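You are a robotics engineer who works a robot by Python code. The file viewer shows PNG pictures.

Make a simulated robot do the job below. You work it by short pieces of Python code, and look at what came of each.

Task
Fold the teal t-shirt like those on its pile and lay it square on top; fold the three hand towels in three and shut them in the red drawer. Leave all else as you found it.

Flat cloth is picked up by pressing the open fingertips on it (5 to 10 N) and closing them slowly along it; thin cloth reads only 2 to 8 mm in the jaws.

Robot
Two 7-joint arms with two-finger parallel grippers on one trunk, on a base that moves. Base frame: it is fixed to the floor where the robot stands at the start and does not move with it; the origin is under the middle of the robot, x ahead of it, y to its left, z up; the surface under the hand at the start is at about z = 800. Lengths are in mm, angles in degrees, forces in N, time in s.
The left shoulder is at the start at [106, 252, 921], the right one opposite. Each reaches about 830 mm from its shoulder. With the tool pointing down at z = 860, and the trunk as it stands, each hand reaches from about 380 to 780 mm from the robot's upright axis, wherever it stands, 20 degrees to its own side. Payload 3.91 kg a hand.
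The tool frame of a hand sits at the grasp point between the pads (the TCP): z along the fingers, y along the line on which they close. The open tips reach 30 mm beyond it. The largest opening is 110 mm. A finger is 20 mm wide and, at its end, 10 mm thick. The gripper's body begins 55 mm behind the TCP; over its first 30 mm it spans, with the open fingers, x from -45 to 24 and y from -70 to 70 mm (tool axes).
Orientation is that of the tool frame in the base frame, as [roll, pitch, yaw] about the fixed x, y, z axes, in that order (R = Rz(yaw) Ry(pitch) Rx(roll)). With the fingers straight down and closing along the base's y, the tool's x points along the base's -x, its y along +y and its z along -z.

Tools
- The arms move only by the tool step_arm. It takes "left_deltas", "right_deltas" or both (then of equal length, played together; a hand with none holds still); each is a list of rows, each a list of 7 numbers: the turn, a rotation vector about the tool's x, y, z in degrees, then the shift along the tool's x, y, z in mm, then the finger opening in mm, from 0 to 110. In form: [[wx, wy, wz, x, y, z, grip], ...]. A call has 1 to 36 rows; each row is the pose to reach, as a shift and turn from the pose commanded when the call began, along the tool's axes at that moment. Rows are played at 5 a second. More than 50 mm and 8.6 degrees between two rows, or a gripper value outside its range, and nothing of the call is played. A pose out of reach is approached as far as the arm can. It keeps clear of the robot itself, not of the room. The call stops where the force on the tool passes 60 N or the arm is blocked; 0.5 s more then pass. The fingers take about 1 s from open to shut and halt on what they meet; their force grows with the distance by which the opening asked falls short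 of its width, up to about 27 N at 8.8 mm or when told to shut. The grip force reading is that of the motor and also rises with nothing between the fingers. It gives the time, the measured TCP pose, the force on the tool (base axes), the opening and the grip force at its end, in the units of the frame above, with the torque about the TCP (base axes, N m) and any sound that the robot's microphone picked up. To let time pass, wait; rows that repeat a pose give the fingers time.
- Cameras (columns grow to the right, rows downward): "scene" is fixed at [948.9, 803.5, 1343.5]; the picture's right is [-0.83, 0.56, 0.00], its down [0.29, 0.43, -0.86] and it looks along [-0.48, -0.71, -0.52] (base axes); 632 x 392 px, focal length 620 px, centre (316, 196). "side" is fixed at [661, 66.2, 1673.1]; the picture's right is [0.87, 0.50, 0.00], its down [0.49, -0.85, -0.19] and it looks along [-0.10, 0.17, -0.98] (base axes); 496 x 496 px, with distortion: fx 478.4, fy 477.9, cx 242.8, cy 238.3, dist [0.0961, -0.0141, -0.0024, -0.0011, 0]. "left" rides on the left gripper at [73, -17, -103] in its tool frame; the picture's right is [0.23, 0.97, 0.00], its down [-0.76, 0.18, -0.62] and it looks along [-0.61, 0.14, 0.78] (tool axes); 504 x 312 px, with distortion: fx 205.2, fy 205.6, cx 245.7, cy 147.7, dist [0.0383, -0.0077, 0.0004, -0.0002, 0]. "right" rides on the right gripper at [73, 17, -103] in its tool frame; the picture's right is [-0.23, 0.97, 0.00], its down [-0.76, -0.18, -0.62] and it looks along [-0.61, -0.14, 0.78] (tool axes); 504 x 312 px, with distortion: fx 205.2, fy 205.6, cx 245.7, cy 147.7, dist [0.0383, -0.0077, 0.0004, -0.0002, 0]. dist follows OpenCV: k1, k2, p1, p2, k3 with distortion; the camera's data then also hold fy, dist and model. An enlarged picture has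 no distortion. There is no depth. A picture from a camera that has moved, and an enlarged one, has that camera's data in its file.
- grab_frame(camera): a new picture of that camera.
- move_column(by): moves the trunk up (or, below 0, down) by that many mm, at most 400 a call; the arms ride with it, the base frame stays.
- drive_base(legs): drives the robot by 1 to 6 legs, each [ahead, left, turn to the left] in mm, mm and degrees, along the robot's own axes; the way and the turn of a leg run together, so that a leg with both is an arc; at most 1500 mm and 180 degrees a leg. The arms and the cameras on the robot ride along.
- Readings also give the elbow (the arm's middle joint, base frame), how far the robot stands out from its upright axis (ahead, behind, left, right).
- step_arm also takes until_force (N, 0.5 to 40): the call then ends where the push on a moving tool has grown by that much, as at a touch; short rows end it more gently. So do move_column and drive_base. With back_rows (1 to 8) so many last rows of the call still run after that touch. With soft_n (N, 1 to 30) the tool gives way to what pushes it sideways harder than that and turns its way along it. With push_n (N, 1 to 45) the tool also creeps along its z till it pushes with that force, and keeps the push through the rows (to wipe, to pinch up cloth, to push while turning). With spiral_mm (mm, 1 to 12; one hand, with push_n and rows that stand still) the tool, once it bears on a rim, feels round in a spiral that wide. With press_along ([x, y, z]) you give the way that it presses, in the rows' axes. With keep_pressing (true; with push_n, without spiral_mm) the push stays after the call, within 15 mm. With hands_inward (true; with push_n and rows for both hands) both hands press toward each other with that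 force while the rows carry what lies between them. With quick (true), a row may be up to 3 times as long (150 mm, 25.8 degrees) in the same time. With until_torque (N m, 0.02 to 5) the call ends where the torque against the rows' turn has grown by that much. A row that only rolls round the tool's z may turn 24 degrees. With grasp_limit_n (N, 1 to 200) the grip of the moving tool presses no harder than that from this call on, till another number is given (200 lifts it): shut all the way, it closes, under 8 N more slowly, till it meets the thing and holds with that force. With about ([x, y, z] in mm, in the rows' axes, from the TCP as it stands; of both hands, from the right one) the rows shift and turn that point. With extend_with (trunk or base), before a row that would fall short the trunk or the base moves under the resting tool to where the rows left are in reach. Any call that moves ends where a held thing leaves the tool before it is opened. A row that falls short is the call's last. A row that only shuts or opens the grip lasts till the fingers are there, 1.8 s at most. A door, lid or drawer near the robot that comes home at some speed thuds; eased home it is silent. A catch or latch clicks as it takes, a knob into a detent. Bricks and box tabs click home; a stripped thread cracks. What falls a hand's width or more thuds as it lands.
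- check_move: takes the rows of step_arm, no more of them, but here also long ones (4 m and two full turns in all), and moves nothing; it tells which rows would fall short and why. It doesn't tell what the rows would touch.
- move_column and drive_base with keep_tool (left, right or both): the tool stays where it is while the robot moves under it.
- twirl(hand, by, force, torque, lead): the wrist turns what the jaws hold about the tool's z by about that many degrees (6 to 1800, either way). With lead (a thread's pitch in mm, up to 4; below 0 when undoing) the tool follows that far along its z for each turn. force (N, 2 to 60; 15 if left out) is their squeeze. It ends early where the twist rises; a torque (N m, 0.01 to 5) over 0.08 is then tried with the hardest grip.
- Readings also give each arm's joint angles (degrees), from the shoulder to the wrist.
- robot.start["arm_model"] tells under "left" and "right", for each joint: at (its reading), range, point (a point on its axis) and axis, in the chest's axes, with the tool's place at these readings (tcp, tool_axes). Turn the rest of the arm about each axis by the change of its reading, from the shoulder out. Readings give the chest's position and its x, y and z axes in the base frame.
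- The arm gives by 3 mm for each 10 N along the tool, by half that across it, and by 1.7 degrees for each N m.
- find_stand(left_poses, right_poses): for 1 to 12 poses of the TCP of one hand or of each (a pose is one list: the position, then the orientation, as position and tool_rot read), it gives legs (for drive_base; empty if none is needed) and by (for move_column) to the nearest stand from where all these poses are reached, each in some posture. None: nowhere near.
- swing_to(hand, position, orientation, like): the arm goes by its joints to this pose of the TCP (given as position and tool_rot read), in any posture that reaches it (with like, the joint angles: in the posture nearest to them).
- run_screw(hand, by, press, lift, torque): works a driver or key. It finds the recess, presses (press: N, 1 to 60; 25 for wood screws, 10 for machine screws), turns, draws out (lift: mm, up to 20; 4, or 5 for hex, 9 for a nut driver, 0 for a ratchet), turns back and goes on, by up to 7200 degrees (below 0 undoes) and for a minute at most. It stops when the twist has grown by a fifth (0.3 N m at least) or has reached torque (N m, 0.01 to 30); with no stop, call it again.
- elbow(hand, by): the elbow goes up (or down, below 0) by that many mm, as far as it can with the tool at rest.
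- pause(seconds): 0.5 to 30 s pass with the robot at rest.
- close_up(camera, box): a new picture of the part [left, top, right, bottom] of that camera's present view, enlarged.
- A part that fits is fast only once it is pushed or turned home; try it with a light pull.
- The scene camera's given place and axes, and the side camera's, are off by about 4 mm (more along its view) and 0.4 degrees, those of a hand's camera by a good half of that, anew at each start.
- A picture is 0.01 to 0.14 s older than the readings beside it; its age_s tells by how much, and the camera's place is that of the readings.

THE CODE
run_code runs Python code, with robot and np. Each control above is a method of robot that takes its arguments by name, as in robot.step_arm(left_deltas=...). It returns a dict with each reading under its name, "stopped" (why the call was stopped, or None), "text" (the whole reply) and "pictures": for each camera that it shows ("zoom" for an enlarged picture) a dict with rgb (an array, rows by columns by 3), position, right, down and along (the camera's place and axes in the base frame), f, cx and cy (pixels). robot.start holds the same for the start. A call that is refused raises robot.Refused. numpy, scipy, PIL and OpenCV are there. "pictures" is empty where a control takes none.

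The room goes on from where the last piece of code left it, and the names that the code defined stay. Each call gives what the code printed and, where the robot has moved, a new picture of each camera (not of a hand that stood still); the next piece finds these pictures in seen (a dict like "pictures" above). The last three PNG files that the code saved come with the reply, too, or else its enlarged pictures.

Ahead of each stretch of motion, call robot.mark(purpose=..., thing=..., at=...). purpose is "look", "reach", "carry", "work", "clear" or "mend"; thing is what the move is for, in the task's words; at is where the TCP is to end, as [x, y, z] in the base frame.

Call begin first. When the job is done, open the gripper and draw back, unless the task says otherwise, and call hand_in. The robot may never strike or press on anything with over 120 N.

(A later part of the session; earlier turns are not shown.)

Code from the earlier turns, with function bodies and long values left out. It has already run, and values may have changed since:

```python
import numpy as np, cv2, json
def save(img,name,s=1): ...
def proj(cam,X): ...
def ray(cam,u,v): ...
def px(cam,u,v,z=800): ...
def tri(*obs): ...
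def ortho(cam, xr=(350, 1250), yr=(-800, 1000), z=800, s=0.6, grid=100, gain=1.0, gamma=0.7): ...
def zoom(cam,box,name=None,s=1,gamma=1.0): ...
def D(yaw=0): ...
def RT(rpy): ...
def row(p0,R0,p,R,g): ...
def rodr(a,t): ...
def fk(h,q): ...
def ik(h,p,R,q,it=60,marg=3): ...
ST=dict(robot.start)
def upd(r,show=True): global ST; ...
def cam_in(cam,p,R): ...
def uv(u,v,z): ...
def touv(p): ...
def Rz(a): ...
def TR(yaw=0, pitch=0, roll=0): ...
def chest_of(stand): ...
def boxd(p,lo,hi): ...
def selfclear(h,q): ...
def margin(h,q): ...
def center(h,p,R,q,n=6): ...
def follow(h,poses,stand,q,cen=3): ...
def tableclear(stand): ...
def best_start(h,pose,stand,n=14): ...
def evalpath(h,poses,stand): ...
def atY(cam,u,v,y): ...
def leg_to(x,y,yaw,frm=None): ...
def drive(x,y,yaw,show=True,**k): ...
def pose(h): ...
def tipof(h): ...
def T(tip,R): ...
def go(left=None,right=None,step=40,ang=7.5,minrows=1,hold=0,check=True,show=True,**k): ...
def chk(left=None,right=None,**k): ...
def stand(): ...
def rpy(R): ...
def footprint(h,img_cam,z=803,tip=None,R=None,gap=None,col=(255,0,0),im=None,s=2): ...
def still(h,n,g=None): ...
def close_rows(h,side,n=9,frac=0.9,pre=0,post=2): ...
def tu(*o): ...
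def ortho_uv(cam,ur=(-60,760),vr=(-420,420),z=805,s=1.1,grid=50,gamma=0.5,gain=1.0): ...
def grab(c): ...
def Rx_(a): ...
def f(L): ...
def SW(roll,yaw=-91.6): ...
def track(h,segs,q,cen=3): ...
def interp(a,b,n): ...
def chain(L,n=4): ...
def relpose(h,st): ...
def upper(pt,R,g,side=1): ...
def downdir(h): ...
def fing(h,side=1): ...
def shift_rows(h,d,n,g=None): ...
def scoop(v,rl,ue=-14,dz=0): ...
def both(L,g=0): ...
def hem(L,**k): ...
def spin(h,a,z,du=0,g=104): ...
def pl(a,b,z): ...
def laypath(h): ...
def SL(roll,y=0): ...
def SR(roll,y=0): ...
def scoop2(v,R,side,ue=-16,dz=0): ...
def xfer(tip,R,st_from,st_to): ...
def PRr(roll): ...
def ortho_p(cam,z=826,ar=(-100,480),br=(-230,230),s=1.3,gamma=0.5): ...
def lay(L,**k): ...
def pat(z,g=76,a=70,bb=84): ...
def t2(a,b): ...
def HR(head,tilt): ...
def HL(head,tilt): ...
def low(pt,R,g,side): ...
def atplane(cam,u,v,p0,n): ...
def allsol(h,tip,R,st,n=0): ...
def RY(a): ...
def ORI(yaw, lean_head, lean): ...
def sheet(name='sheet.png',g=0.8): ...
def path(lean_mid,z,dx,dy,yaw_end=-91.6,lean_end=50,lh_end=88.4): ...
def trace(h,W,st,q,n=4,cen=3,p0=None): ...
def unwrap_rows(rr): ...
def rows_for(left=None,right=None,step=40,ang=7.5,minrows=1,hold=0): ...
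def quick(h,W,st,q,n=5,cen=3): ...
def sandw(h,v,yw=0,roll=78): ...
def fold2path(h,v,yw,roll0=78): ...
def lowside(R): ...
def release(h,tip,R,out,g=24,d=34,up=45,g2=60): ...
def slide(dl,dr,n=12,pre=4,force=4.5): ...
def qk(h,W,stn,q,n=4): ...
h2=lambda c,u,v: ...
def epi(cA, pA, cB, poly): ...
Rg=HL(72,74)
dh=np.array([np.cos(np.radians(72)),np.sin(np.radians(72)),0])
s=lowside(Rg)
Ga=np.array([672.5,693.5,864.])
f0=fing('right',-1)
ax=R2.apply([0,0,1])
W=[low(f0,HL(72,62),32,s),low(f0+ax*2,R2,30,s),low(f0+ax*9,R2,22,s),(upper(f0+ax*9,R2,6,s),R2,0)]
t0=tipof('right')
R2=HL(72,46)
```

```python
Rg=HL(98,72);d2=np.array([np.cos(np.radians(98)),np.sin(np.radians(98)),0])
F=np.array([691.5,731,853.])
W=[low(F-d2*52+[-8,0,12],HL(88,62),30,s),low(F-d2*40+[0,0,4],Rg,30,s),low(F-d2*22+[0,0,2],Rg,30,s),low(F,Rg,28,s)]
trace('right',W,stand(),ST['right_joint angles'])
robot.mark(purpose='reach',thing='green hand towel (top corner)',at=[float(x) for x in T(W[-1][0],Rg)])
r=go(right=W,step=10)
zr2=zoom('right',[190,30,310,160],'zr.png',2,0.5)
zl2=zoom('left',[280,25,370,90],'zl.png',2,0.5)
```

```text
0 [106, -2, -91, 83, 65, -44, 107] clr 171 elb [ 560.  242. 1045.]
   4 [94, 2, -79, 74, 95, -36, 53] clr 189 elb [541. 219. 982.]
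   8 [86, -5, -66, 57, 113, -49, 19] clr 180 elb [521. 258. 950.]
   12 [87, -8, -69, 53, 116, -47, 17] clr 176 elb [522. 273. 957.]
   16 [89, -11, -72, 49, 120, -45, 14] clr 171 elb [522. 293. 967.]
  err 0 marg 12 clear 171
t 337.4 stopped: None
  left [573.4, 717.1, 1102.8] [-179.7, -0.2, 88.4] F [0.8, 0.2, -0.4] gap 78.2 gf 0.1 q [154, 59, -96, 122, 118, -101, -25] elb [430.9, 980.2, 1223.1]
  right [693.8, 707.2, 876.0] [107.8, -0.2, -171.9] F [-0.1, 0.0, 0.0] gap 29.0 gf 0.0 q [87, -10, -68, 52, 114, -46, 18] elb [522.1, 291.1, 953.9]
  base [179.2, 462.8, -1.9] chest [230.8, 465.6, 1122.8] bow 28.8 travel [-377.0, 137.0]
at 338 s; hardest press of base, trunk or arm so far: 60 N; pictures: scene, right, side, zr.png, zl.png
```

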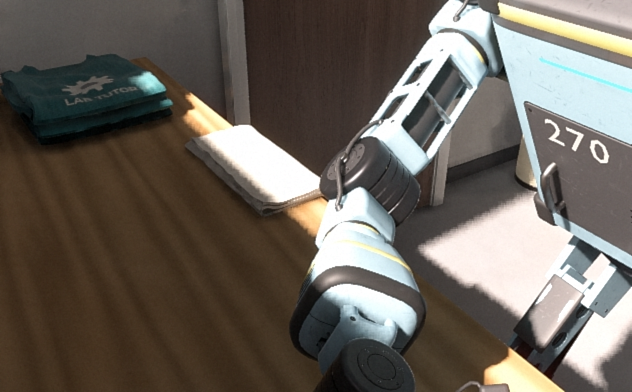

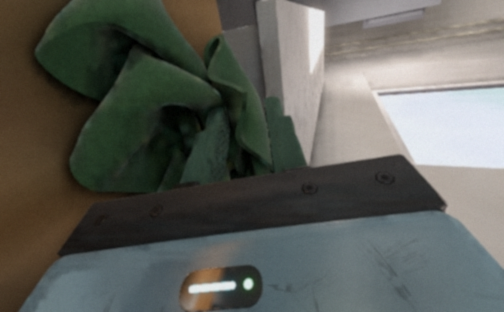

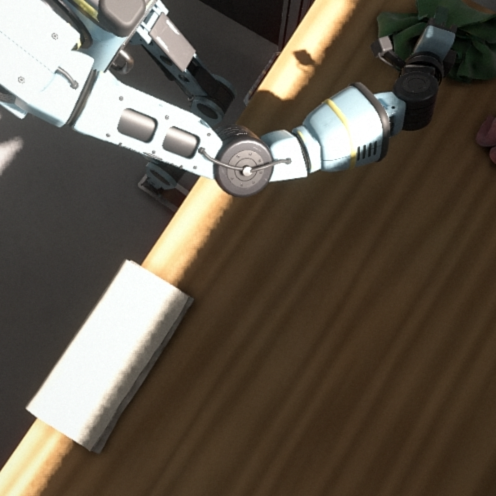

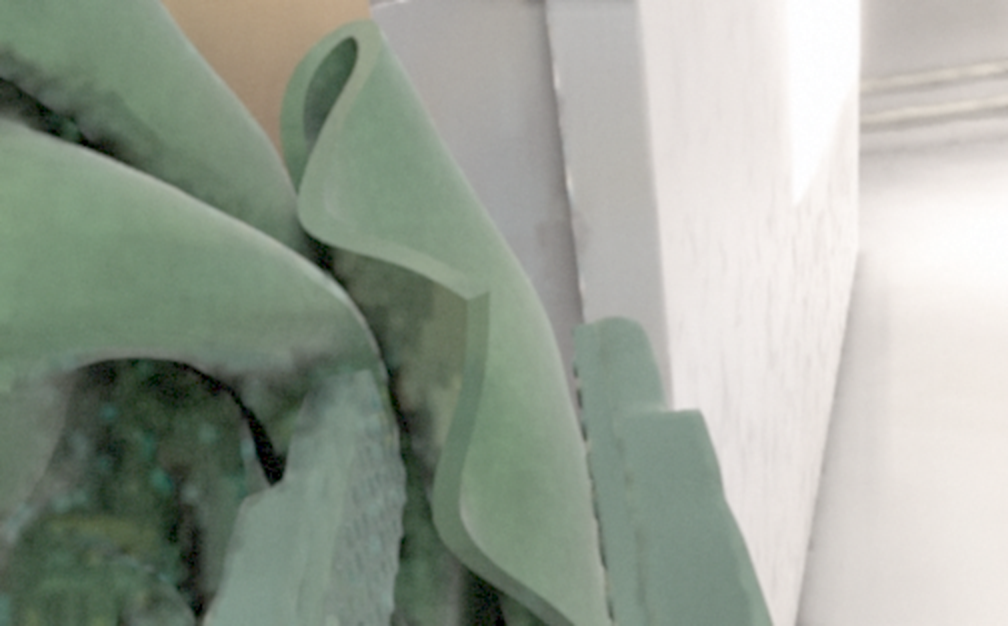

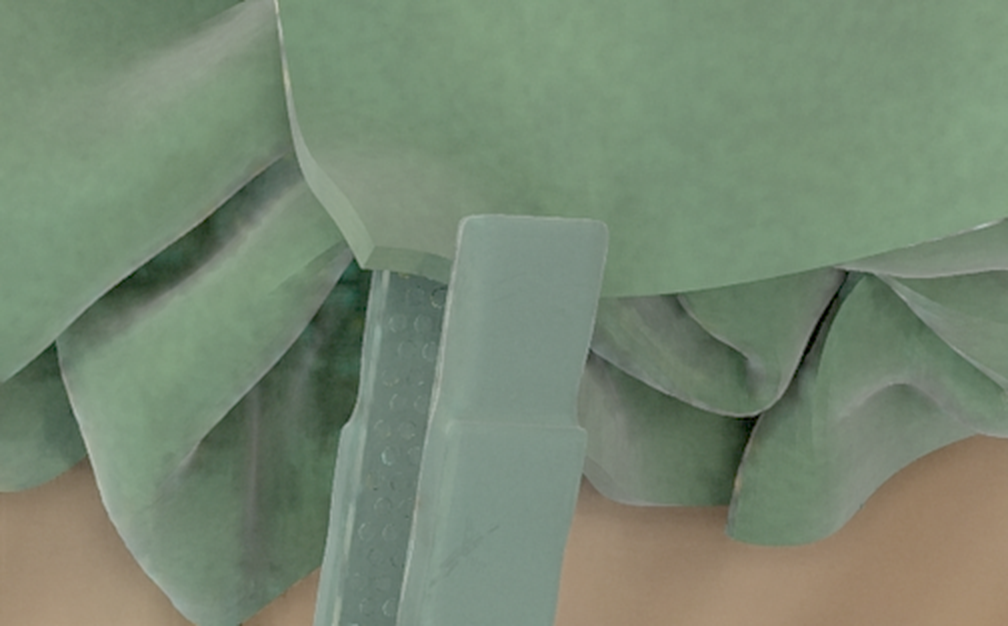

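```python
p,R=pose('right');tt=lambda X:np.round(R.inv().apply(X-p),1)
X,e=tri(h2(zr2,478,296),h2(zl2,368,257));print(X,e,tt(X))
Pl=[(368,257),(410,260),(450,272),(520,290),(600,297),(690,292),(840,268)]
for q in [(468,400),(447,500),(470,555),(540,610)]:
    X,e=epi(zr2,q,zl2,Pl);print(X,e,tt(X))
print('upper tip by cams',tri(h2(zr2,577,327),h2(zl2,458,222)),fing('right',1)+R.apply([10,0,0]))
X,e=tri(h2(zr2,577,327),h2(zl2,458,222));print(tt(X))
```

```text
[671.1 730.3 871. ] [0.8, 0.8] [19.2  3.1 26.4]
[687.  730.2 866.7] 0.1 [ 3.5 -1.6 25.4]
[702.7 729.1 860.1] 0.1 [-12.   -8.9  24.3]
[713.7 730.7 861.1] 0.1 [-23.1  -7.9  24. ]
[728.8 737.4 868.5] 0.2 [-38.9   0.6  26. ]
upper tip by cams (array([679.3, 739.4, 881.4]), [1.1, 1.1]) [679.22297821 738.48614747 880.6406986 ]
[ 9.8 15.5 30.7]
at 338 s; hardest press of base, trunk or arm so far: 60 N; pictures: none, as the robot has not moved
```

```python
p,R=pose('right');ax=R.apply([0,0,1]);t0=tipof('right');yy=R.apply([0,1,0])
robot.mark(purpose='mend',thing='green hand towel (top corner)',at=[float(x) for x in T(t0-d2*40+[0,0,8],Rg)])
r=go(right=[(t0+ax*6-yy*3,Rg,20),(t0+ax*8-yy*5,Rg,0)],minrows=5,hold=3,show=False)
print(ST['right_finger_gap'],ST['right_grip_force'])
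if ST['right_finger_gap']>1.5:
    t1=tipof('right');r=go(right=[(t1-d2*15+[0,0,10],Rg,0),(t1-d2*52+[0,0,14],Rg,0)],step=12)
zr2=zoom('right',[190,30,310,160],'zr.png',2,0.5)
zl2=zoom('left',[280,25,370,90],'zl.png',2,0.5)
```

```text
2.5 27.0
t 341.2 stopped: None
  left [573.4, 716.9, 1102.9] [-179.7, -0.2, 88.4] F [0.6, 0.2, -0.6] gap 78.2 gf 0.0 q [154, 59, -96, 122, 118, -101, -25] elb [430.9, 980.0, 1222.2]
  right [699.8, 661.2, 882.4] [108.1, 0.0, -171.9] F [-0.2, 0.2, -0.4] gap 2.5 gf 27.1 q [88, -2, -69, 61, 115, -47, 21] elb [530.0, 244.1, 950.2]
  base [179.2, 462.8, -1.9] chest [230.8, 465.2, 1122.0] bow 28.8 travel [-377.0, 137.0]
at 341 s; hardest press of base, trunk or arm so far: 60 N; pictures: scene, right, side, zr.png, zl.png
```

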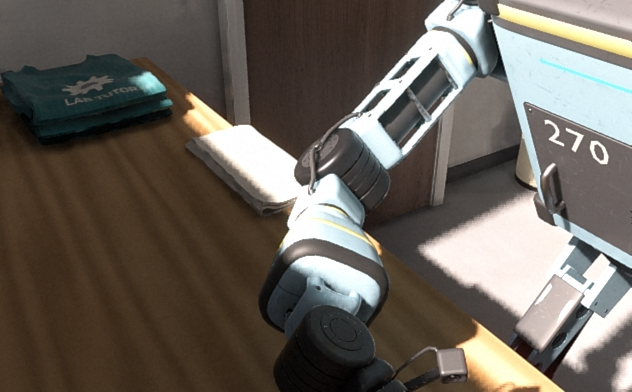

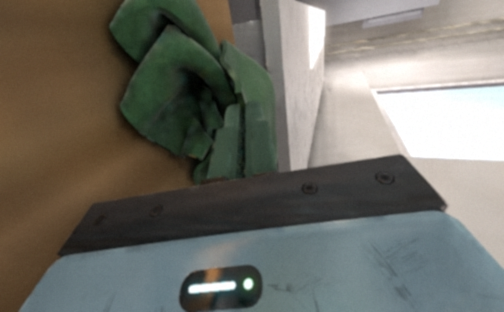

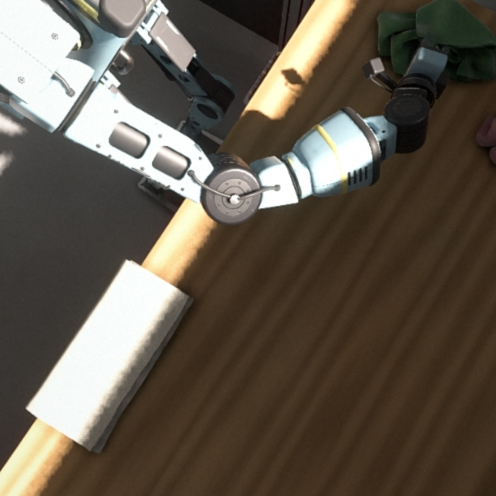

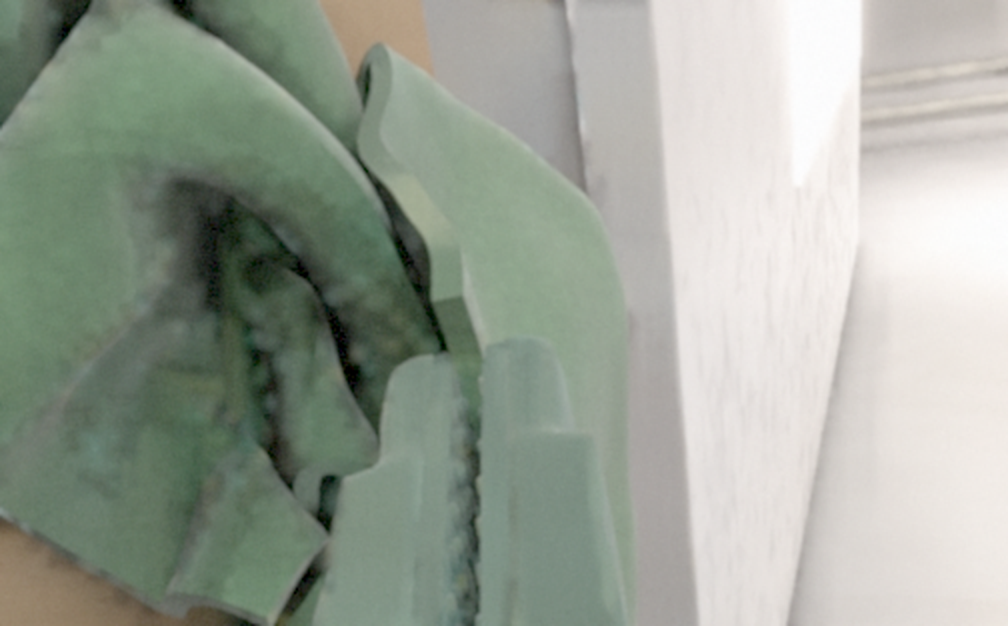

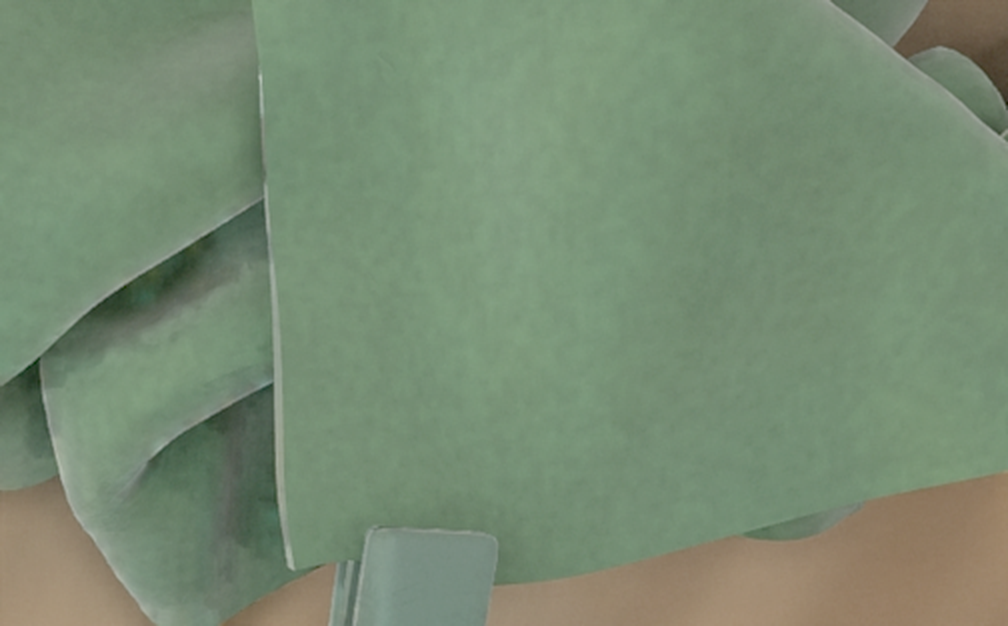

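```python
p,R=pose('right')
X,e=tri(h2(zr2,464,297),h2(zl2,294,567));print(X,e,tt(X))
n=R.apply([0,1,0])
for q in [(294,567),(340,562),(505,585),(580,577),(680,552),(280,400),(270,250)]:
    X=atplane(zl2,q[0]/2,q[1]/2,tipof('right')+n*1.5,n);print(q,tt(X))
print('ridge',tri(h2(zr2,240,200),h2(zl2,272,380)))
```

```text
[676.4 682.5 876.2] [1.0, 1.0] [20.2  1.7 25.1]
(294, 567) [21.5  1.7 25.8]
(340, 562) [13.3  2.  26.6]
(505, 585) [-15.7   1.3  24.6]
(580, 577) [-28.2   2.   26.8]
(680, 552) [-44.    1.6  32. ]
(280, 400) [27.2  1.6 51.2]
(270, 250) [32.1  1.7 74.2]
ridge (array([668.6, 701.3, 834.8]), [4.4, 4.4])
at 341 s; hardest press of base, trunk or arm so far: 60 N; pictures: none, as the robot has not moved
```

```python
t0=tipof('right');ax=R.apply([0,0,1]);yy=R.apply([0,1,0])
W=[(t0+ax*6+[0,0,1],Rg,0),(t0+ax*9+yy*2+[0,0,1],Rg,12),(t0+ax*12+yy*3+[0,0,1],Rg,12),(t0+ax*27+yy*3+[0,0,2],Rg,12)]
r=go(right=W,step=4,show=False)
zr2=zoom('right',[190,30,310,160],'zr.png',1.5,0.5)
zl2=zoom('left',[280,25,370,90],'zl.png',1.5,0.5)
print(ST['right_finger_gap'])
```

```text
11.5
at 343 s; hardest press of base, trunk or arm so far: 60 N; pictures: scene, right, side, zr.png, zl.png
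```

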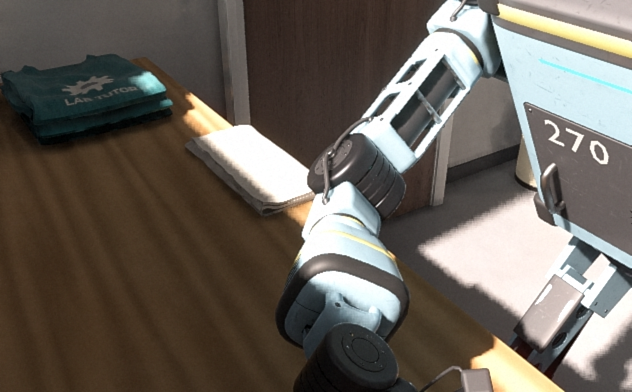

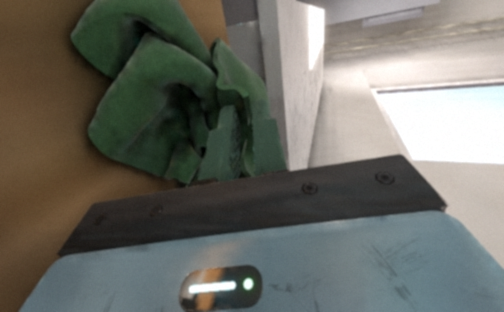

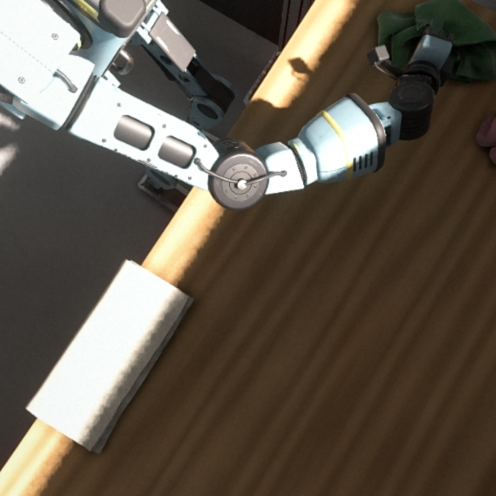

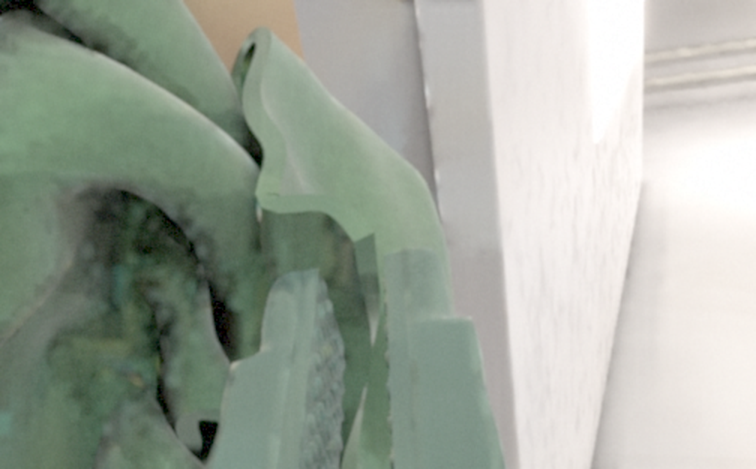

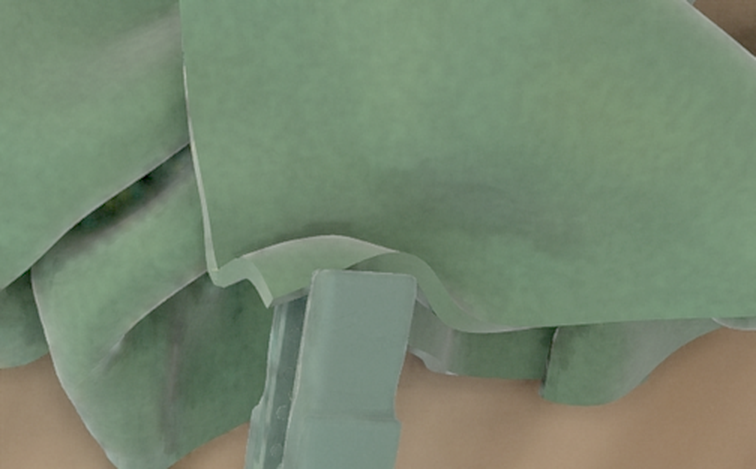

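```python
t0=tipof('right');Rg2=HL(84,70)
W=[(t0-ax*24,Rg,14),(t0-ax*52+[-12,0,-6],Rg2,40)]
r=go(right=W,step=12,hold=2,show=False)
zr2=zoom('right',[170,20,320,160],'zr.png',2,0.5)
zl2=zoom('left',[280,35,370,100],'zl.png',2,0.5)
print(tipof('right'),fing('right',-1),fing('right',1))
```

```text
[688.4 666.9 880.4] [687.72110389 660.00736601 861.37125341] [689.07889611 673.79263399 899.42874659]
at 345 s; hardest press of base, trunk or arm so far: 60 N; pictures: scene, right, side, zr.png, zl.png
```

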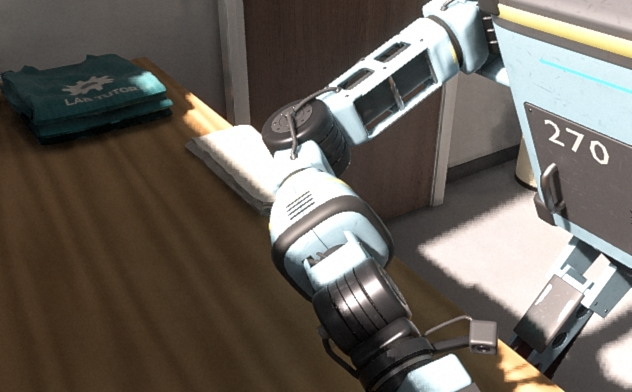

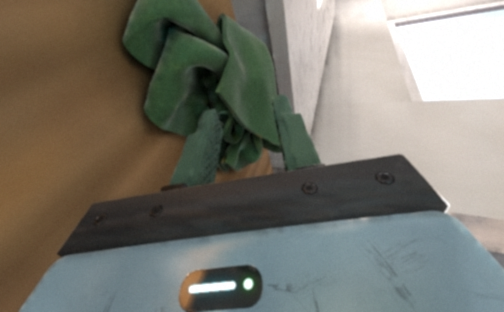

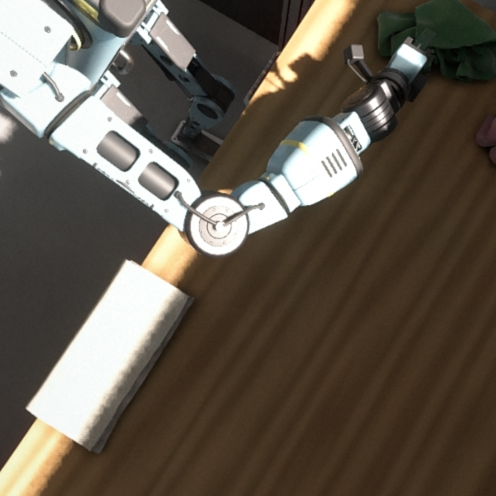

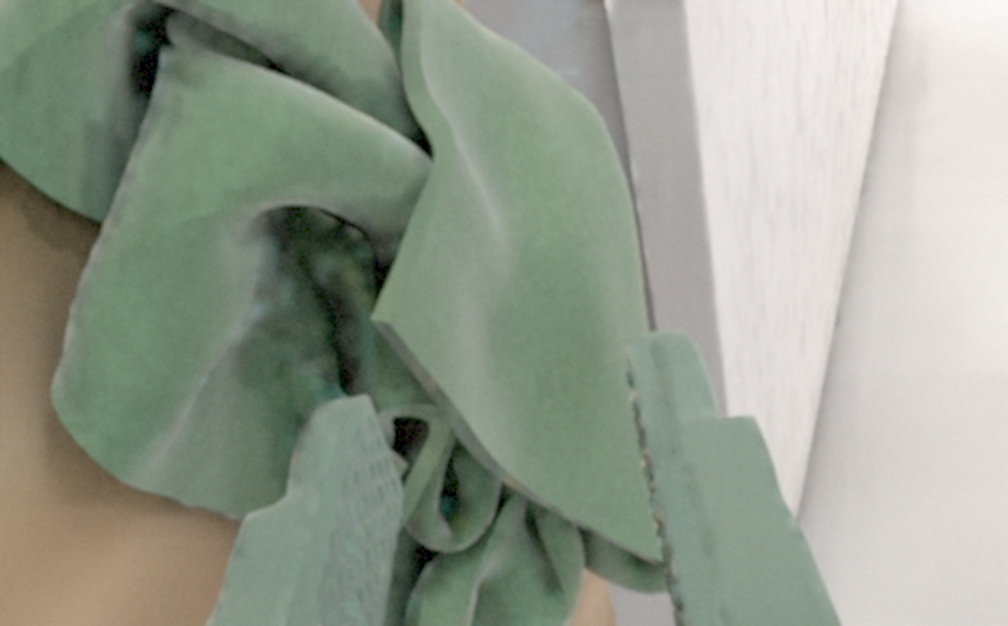

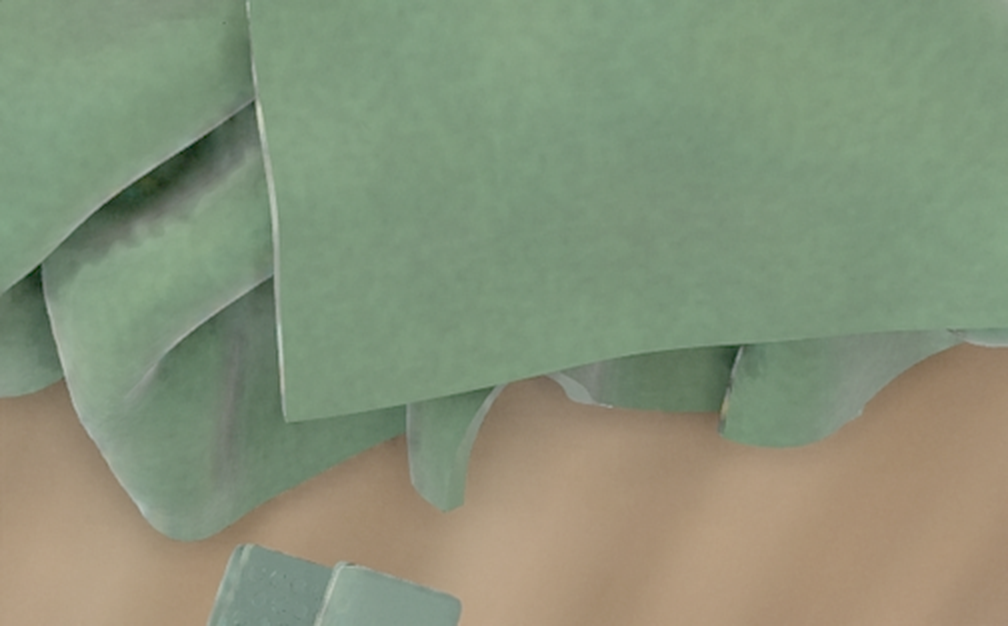

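```python
print('corner',tri(h2(zr2,378,316),h2(zl2,287,420)))
Pl=[(287,420),(400,403),(500,385),(620,357),(740,345),(950,330)];Ql=[(287,420),(280,300),(272,200),(258,100),(248,0)]
for q in [(420,365),(460,415),(505,472),(580,522)]: print('P',epi(zr2,q,zl2,Pl))
for q in [(400,258),(420,200),(435,160),(415,100)]: print('Q',epi(zr2,q,zl2,Ql))
Rl=[(140,380),(175,345),(220,310),(272,275)]
for q in [(255,215),(300,205),(340,215),(375,240)]: print('ridge lip',epi(zr2,q,zl2,Rl))
print('arch left side',[px(zl2,410/2,420/2,z) for z in (820,835,850)])
print('S top',epi(zr2,(425,408),zl2,[(520,380),(560,375),(600,400)]))
```

```text
corner (array([678.3, 684.1, 852.5]), [0.5, 0.5])
P (array([691.6, 689.1, 853.7]), 0.2)
P (array([708.9, 696.2, 853.9]), 0.1)
P (array([734.4, 707.4, 853.2]), 0.1)
P (array([761. , 718.9, 862.8]), 0.1)
Q (array([673.2, 696.1, 853.4]), 0.1)
Q (array([667.9, 707.2, 854.9]), 0.1)
Q (array([664. , 714.4, 856.6]), 0.1)
Q (array([657.7, 729.3, 848.3]), 0.0)
ridge lip (array([657.3, 684.7, 836.1]), 0.0)
ridge lip (array([659.4, 691.3, 840.8]), 0.0)
ridge lip (array([665.5, 699.5, 842.2]), 0.0)
ridge lip (array([671.6, 704.6, 843.8]), 1.8)
arch left side [array([713.3, 679. , 820. ]), array([707.3, 683.4, 835. ]), array([701.3, 687.7, 850. ])]
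S top (array([714.6, 699.3, 845.4]), 4.9)
at 345 s; hardest press of base, trunk or arm so far: 60 N; pictures: none, as the robot has not moved
```

```python
Rg=HL(74,70);dh=np.array([np.cos(np.radians(74)),np.sin(np.radians(74)),0]);C=np.array([678.3,684.1,0])
f=lambda d,z:C+dh*d+[0,0,z]
W=[low(f(-20,838),Rg,40,-1),low(f(-6,832),Rg,40,-1),low(f(23,832),Rg,38,-1),low(f(23,843),Rg,22,-1),(upper(f(24,850),Rg,6,-1),Rg,0)]
robot.mark(purpose='reach',thing='green hand towel (top corner)',at=[float(x) for x in T(W[-1][0],Rg)])
r=go(right=W,step=9,hold=3)
zr2=zoom('right',[190,30,310,160],'zr.png',1.5,0.5)
zl2=zoom('left',[280,35,370,100],'zl.png',1.5,0.5)
```

```text
t 347.2 stopped: None
  left [573.4, 717.0, 1102.8] [-179.7, -0.2, 88.4] F [0.7, 0.3, -1.0] gap 78.2 gf 0.0 q [154, 59, -96, 122, 118, -101, -25] elb [430.9, 980.0, 1222.2]
  right [677.5, 681.1, 862.4] [109.9, -0.1, 164.2] F [-0.3, 0.1, -0.3] gap 3.0 gf 27.3 q [89, 3, -85, 82, 54, -19, 96] elb [530.0, 218.2, 949.1]
  base [179.2, 462.8, -1.9] chest [230.7, 465.6, 1122.4] bow 28.8 travel [-377.0, 137.0]
at 347 s; hardest press of base, trunk or arm so far: 60 N; pictures: scene, right, side, zr.png, zl.png
```

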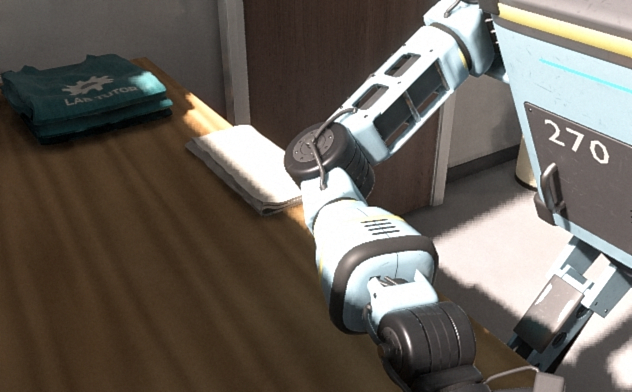

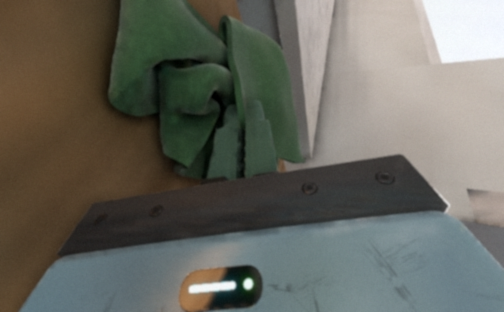

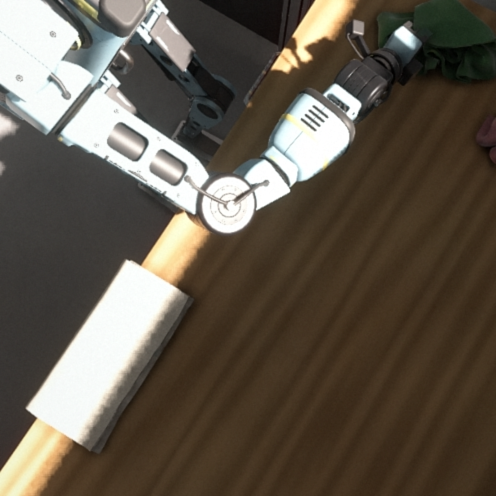

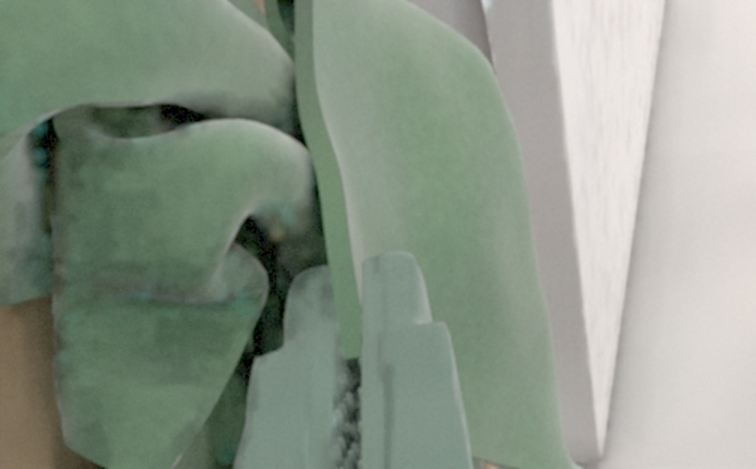

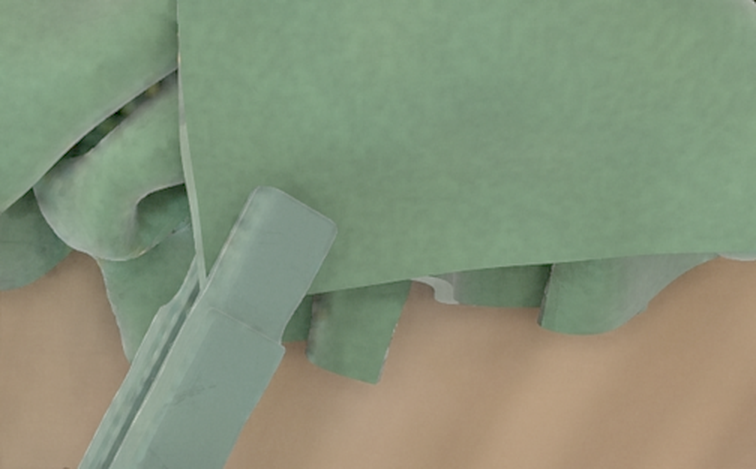

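```python
b=stand();Rh=TR(-8,32,28)
WR=[(np.array([680,700,930.]),HL(74,55),0),(np.array([675,620,1080.]),HL(72,42),0),(np.array([690,490,1230.]),TR(-12,18,32),0),(np.array([b[0]+535,b[1]-50,1335.]),Rh,0)]
tl0=tipof('left');Rl0=pose('left')[1]
WL=[(tl0,Rl0,78),(tl0+[5,0,0],Rl0,78),(tl0+[40,-10,5],TR(-84,25),72),(np.array([b[0]+480,b[1]+215,1090.]),TR(-72,62),64)]
trace('right',WR,b,ST['right_joint angles']);trace('left',WL,b,ST['left_joint angles']);chk(left=WL,right=WR)
cp,cR=chest_of((-50,255,-1.6))
```

```text
0 [89, 2, -86, 80, 57, -18, 94] clr 190 elb [527. 219. 953.]
   4 [101, 0, -80, 86, 63, -44, 100] clr 181 elb [ 554.  230. 1019.]
   8 [121, 5, -70, 90, 84, -68, 102] clr 132 elb [ 569.  196. 1139.]
   12 [140, 16, -65, 87, 95, -87, 83] clr 109 elb [ 535.  135. 1246.]
   16 [149, 19, -63, 77, 94, -93, 63] clr 130 elb [ 503.  115. 1294.]
  err 0 marg 21 clear 107
   0 [150, 59, -94, 121, 117, -102, -26] clr 110 elb [ 428.  978. 1218.]
   4 [150, 59, -93, 121, 116, -102, -25] clr 110 elb [ 429.  978. 1217.]
   8 [150, 59, -94, 120, 116, -102, -26] clr 115 elb [ 431.  976. 1218.]
   12 [134, 68, -79, 115, 120, -89, -30] clr 160 elb [ 405. 1006. 1162.]
   16 [110, 79, -66, 117, 132, -52, -40] clr 197 elb [ 353. 1031. 1115.]
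  err 0 marg 13 clear 110
17 every row is in reach
at 347 s; hardest press of base, trunk or arm so far: 60 N; pictures: scene, side
```

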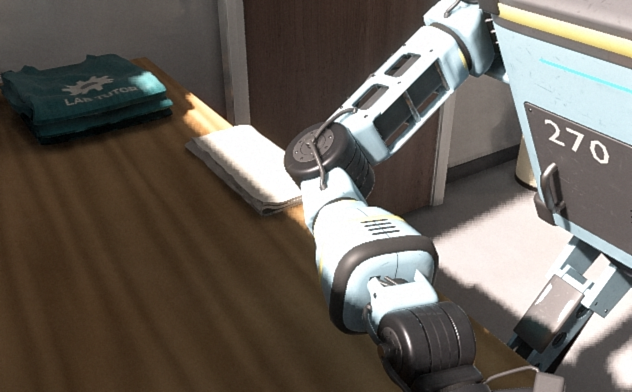

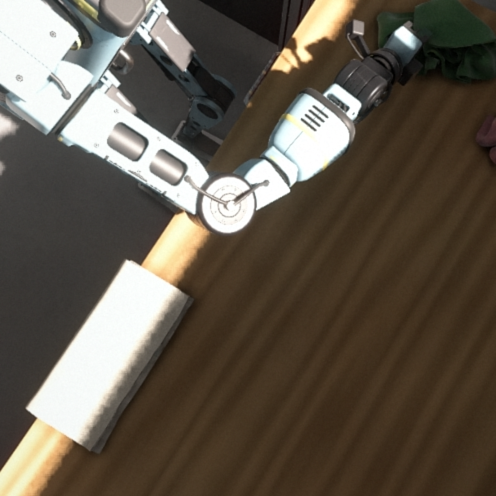

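```python
robot.mark(purpose='carry',thing='green hand towel',at=[485,205,1360])
r=go(right=WR,show=False);print(ST['right_finger_gap'],ST['right_wrist_force'])
r=drive(-50,255,-1.6)
```

```text
3.0 [-0.2, 0.3, -1.1]
t 354.1 stopped: None
  left [337.7, 514.2, 1102.9] [-179.7, -0.1, 88.9] F [0.7, 0.4, -0.5] gap 78.2 gf 0.1 q [154, 59, -96, 122, 118, -101, -25] elb [193.1, 775.9, 1222.8]
  right [463.5, 199.5, 1358.0] [152.1, 32.2, 172.5] F [-0.2, 0.2, -1.0] gap 3.0 gf 27.1 q [150, 20, -62, 77, 94, -95, 64] elb [274.8, -86.1, 1291.0]
  base [-50.8, 259.8, -1.3] chest [-2.6, 259.7, 1122.9] bow 28.8 travel [-377.0, 137.0]
at 354 s; hardest press of base, trunk or arm so far: 60 N; pictures: scene, right, left, side
```

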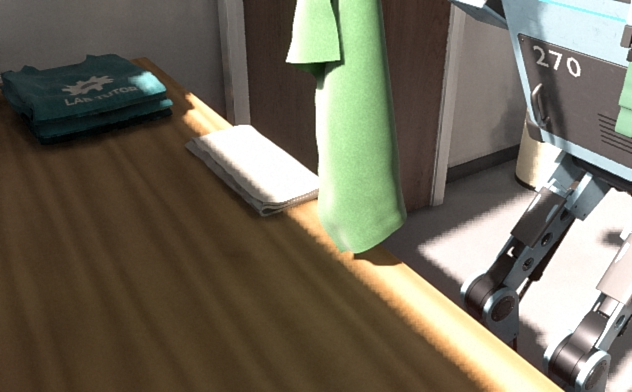

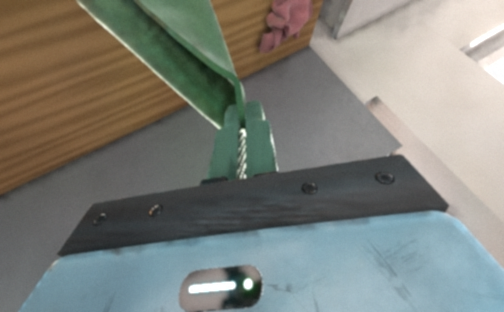

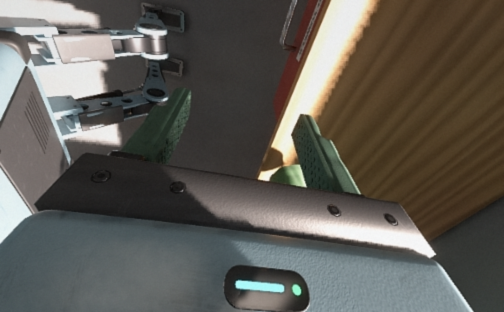

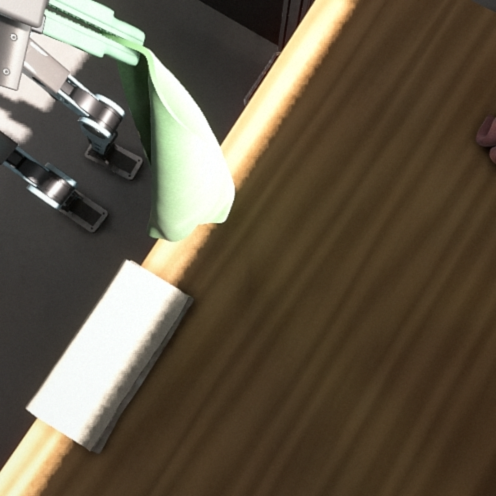

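```python
robot.pause(seconds=1.0)
zc=zoom('scene',[250,0,430,110],'zc.png',1.5,1.0)
zs=zoom('side',[90,30,310,250],'zs.png',1.6,1.3)
zr=zoom('right',[60,0,290,140],'zr.png',1.6,0.9)
```

```text
at 360 s; hardest press of base, trunk or arm so far: 60 N; pictures: scene, side, zc.png, zs.png, zr.png
```

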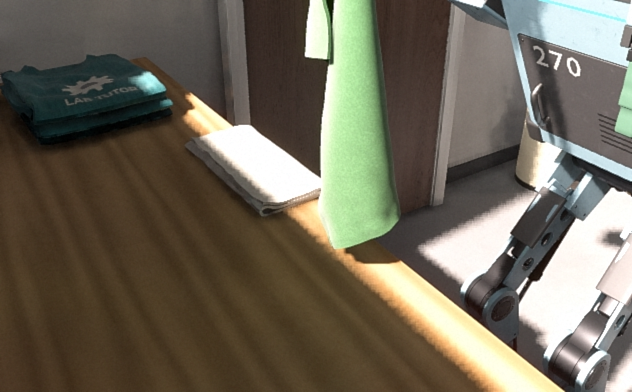

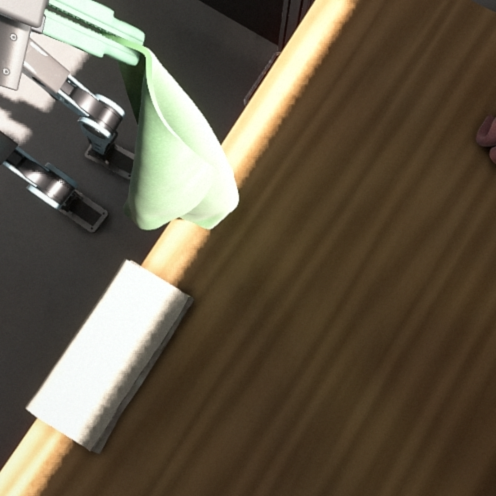

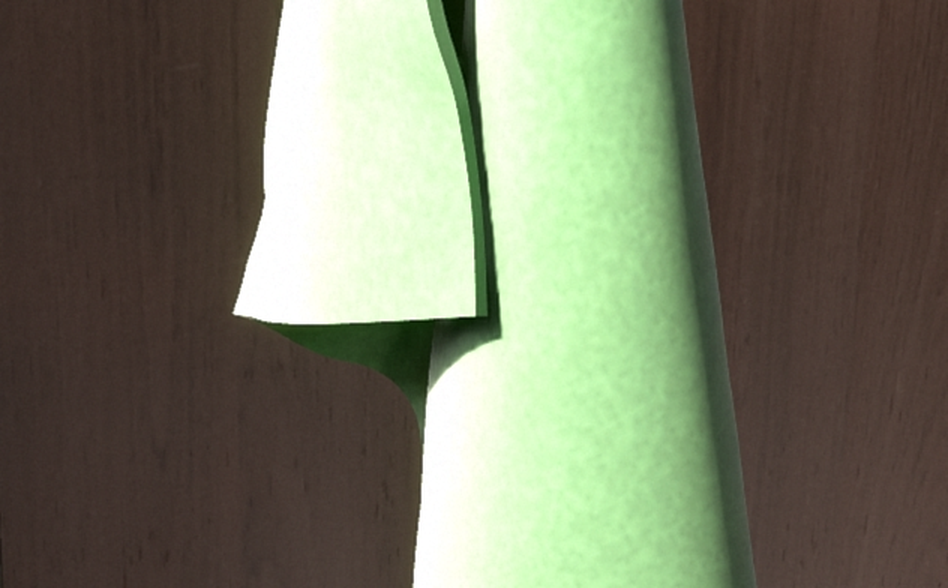

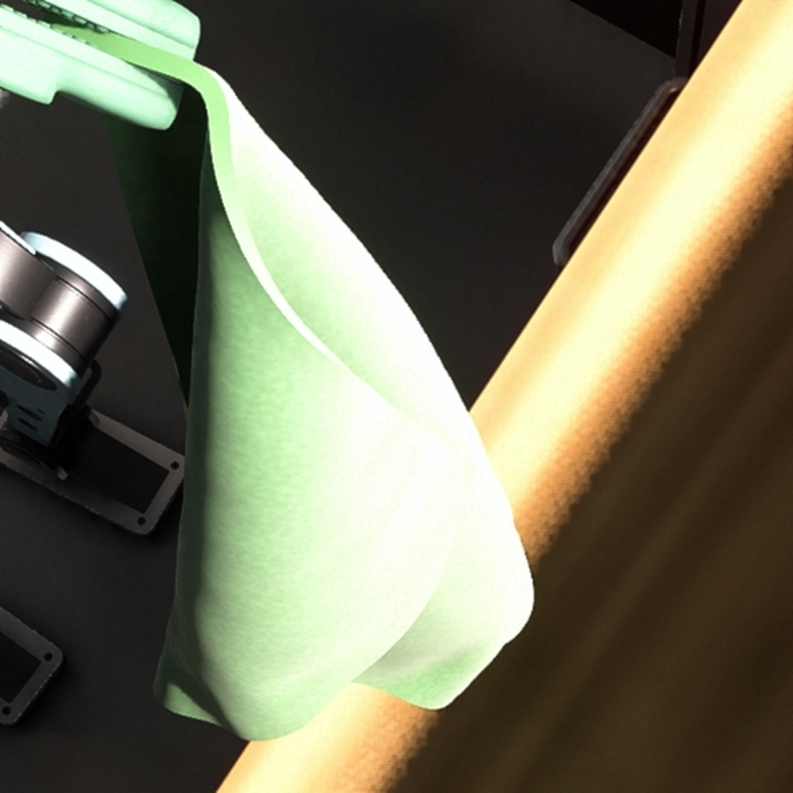

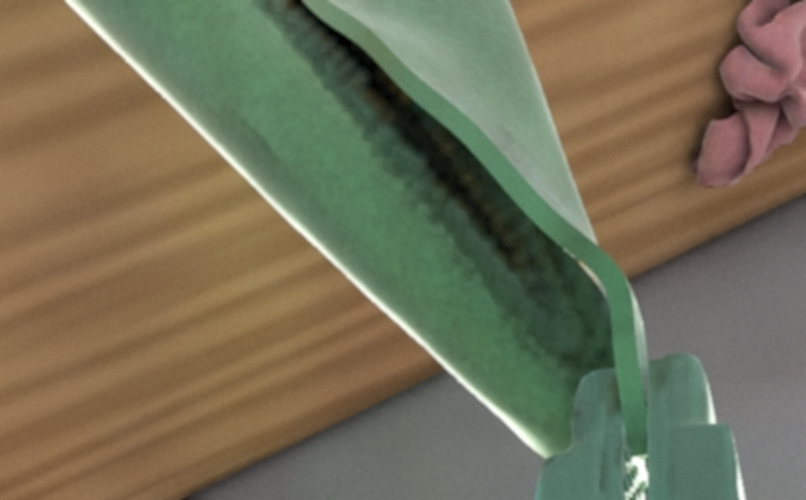

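```python
zc=zoom('scene',[270,0,400,90],'zc.png',1.5,1.6)
zs=zoom('side',[110,90,270,250],'zs.png',1.6,3.0)
zc_b=zoom('scene',[270,0,400,90])
print(np.abs(zc['rgb'].astype(int)-zc_b['rgb'].astype(int)).mean())
```

```text
16.02658658400069
at 364 s; hardest press of base, trunk or arm so far: 60 N; pictures: zc.png, zs.png
```

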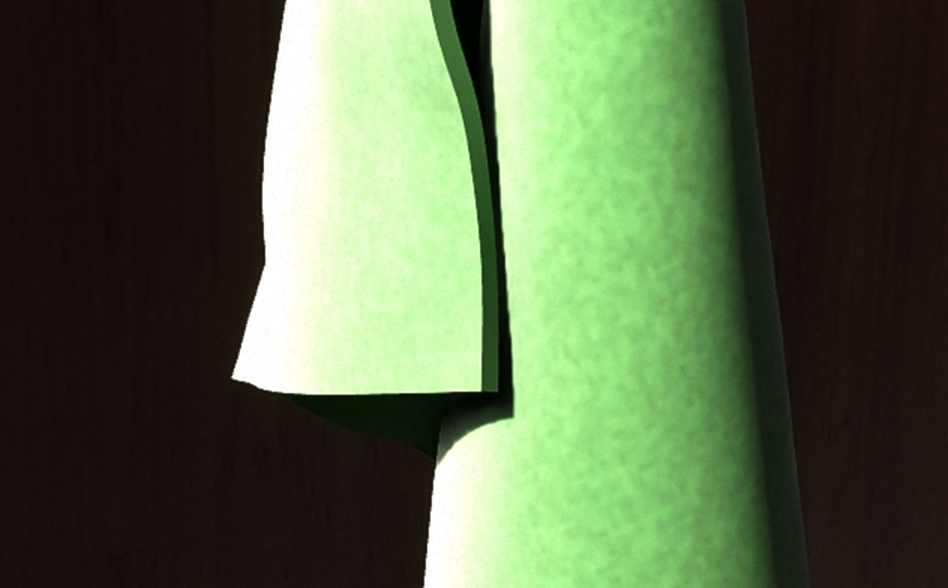

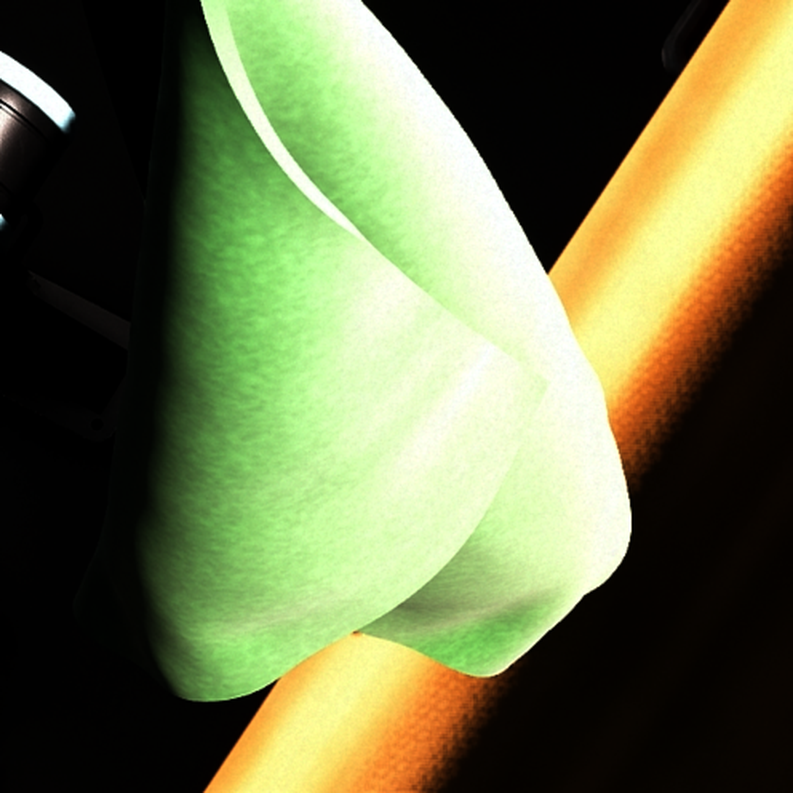

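```python
sc=lambda c,u,v,k:(c,u/k,v/k)
print('C2',tri(sc(zc,490,391,1.5),sc(zs,548,385,1.6)))
def epi2(cA,pA,kA,cB,poly,kB):
    best=None
    for a,b in zip(poly[:-1],poly[1:]):
        for t in np.linspace(0,1,21):
            q=np.array(a)*(1-t)+np.array(b)*t
            X,e=tri(sc(cA,*pA,kA),sc(cB,*q,kB))
            if best is None or e[0]<best[1]: best=(X,e[0])
    return best
Ls=[(548,385),(515,455),(480,520),(430,580),(355,632),(280,680),(200,700)]
for q in [(420,393),(350,394),(280,393),(232,378)]: print('long',epi2(zc,q,1.5,zs,Ls,1.6))
Ss=[(548,385),(490,343),(420,288),(350,230),(280,150),(215,20)]
for q in [(489,280),(478,150),(442,0)]: print('short',epi2(zc,q,1.5,zs,Ss,1.6))
print(tipof('right'))
```

```text
C2 (array([ 532.5,  229.6, 1100.3]), [4.0, 4.0])
long (array([ 536.7,  220.5, 1099.6]), 0.1)
long (array([ 537.3,  198.6, 1093.3]), 0.0)
long (array([ 517.8,  145. , 1074.6]), 0.0)
long (array([ 518. ,  134.7, 1076.1]), 4.1)
short (array([ 524.3,  224. , 1119.2]), 0.0)
short (array([ 523.6,  218.7, 1141.2]), 0.2)
short (array([ 527.1,  211.9, 1166.6]), 0.2)
[ 479.3  211.6 1335.6]
at 364 s; hardest press of base, trunk or arm so far: 60 N; pictures: none, as the robot has not moved
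```

```python
b=stand()
WR=[(np.array([492,208,1322.]),TR(2,44,16),0),(np.array([505,205,1292.]),TR(12,56,4),0)]
WL=[(np.array([420,450,1095.]),TR(-78,32),66),(np.array([490,365,1092.]),TR(-62,66),54)]
trace('right',WR,b,ST['right_joint angles']);trace('left',WL,b,ST['left_joint angles'])
robot.mark(purpose='reach',thing='green hand towel (second corner)',at=[float(x) for x in T(WL[-1][0],WL[-1][1])])
r=go(left=WL,right=WR,minrows=13,hold=3)
```

```text
0 [149, 20, -62, 78, 94, -94, 64] clr 131 elb [ 276.  -88. 1293.]
   4 [149, 21, -65, 85, 85, -93, 58] clr 124 elb [ 277.  -94. 1288.]
   8 [144, 25, -67, 99, 71, -89, 59] clr 106 elb [ 284. -113. 1263.]
  err 0 marg 21 clear 106
   0 [150, 59, -93, 122, 117, -102, -25] clr 106 elb [ 194.  776. 1218.]
   4 [131, 60, -76, 111, 118, -81, -22] clr 164 elb [ 209.  781. 1166.]
   8 [111, 60, -69, 118, 98, -39, -5] clr 172 elb [ 216.  780. 1102.]
  err 0 marg 13 clear 106
t 367.1 stopped: None
  left [476.7, 388.5, 1104.6] [180.0, 65.9, 118.0] F [0.7, -0.2, -0.4] gap 54.3 gf 0.0 q [134, 62, -96, 118, 108, -28, -9] elb [207.1, 785.0, 1157.9]
  right [480.3, 197.8, 1308.7] [175.8, 56.0, -168.3] F [-0.2, 0.2, -1.0] gap 3.0 gf 27.0 q [147, 25, -70, 98, 73, -87, 60] elb [276.0, -116.0, 1271.0]
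  base [-50.9, 259.7, -1.3] chest [-2.6, 259.5, 1123.0] bow 28.8 travel [-377.0, 137.0]
at 367 s; hardest press of base, trunk or arm so far: 60 N; pictures: scene, right, left, side
```

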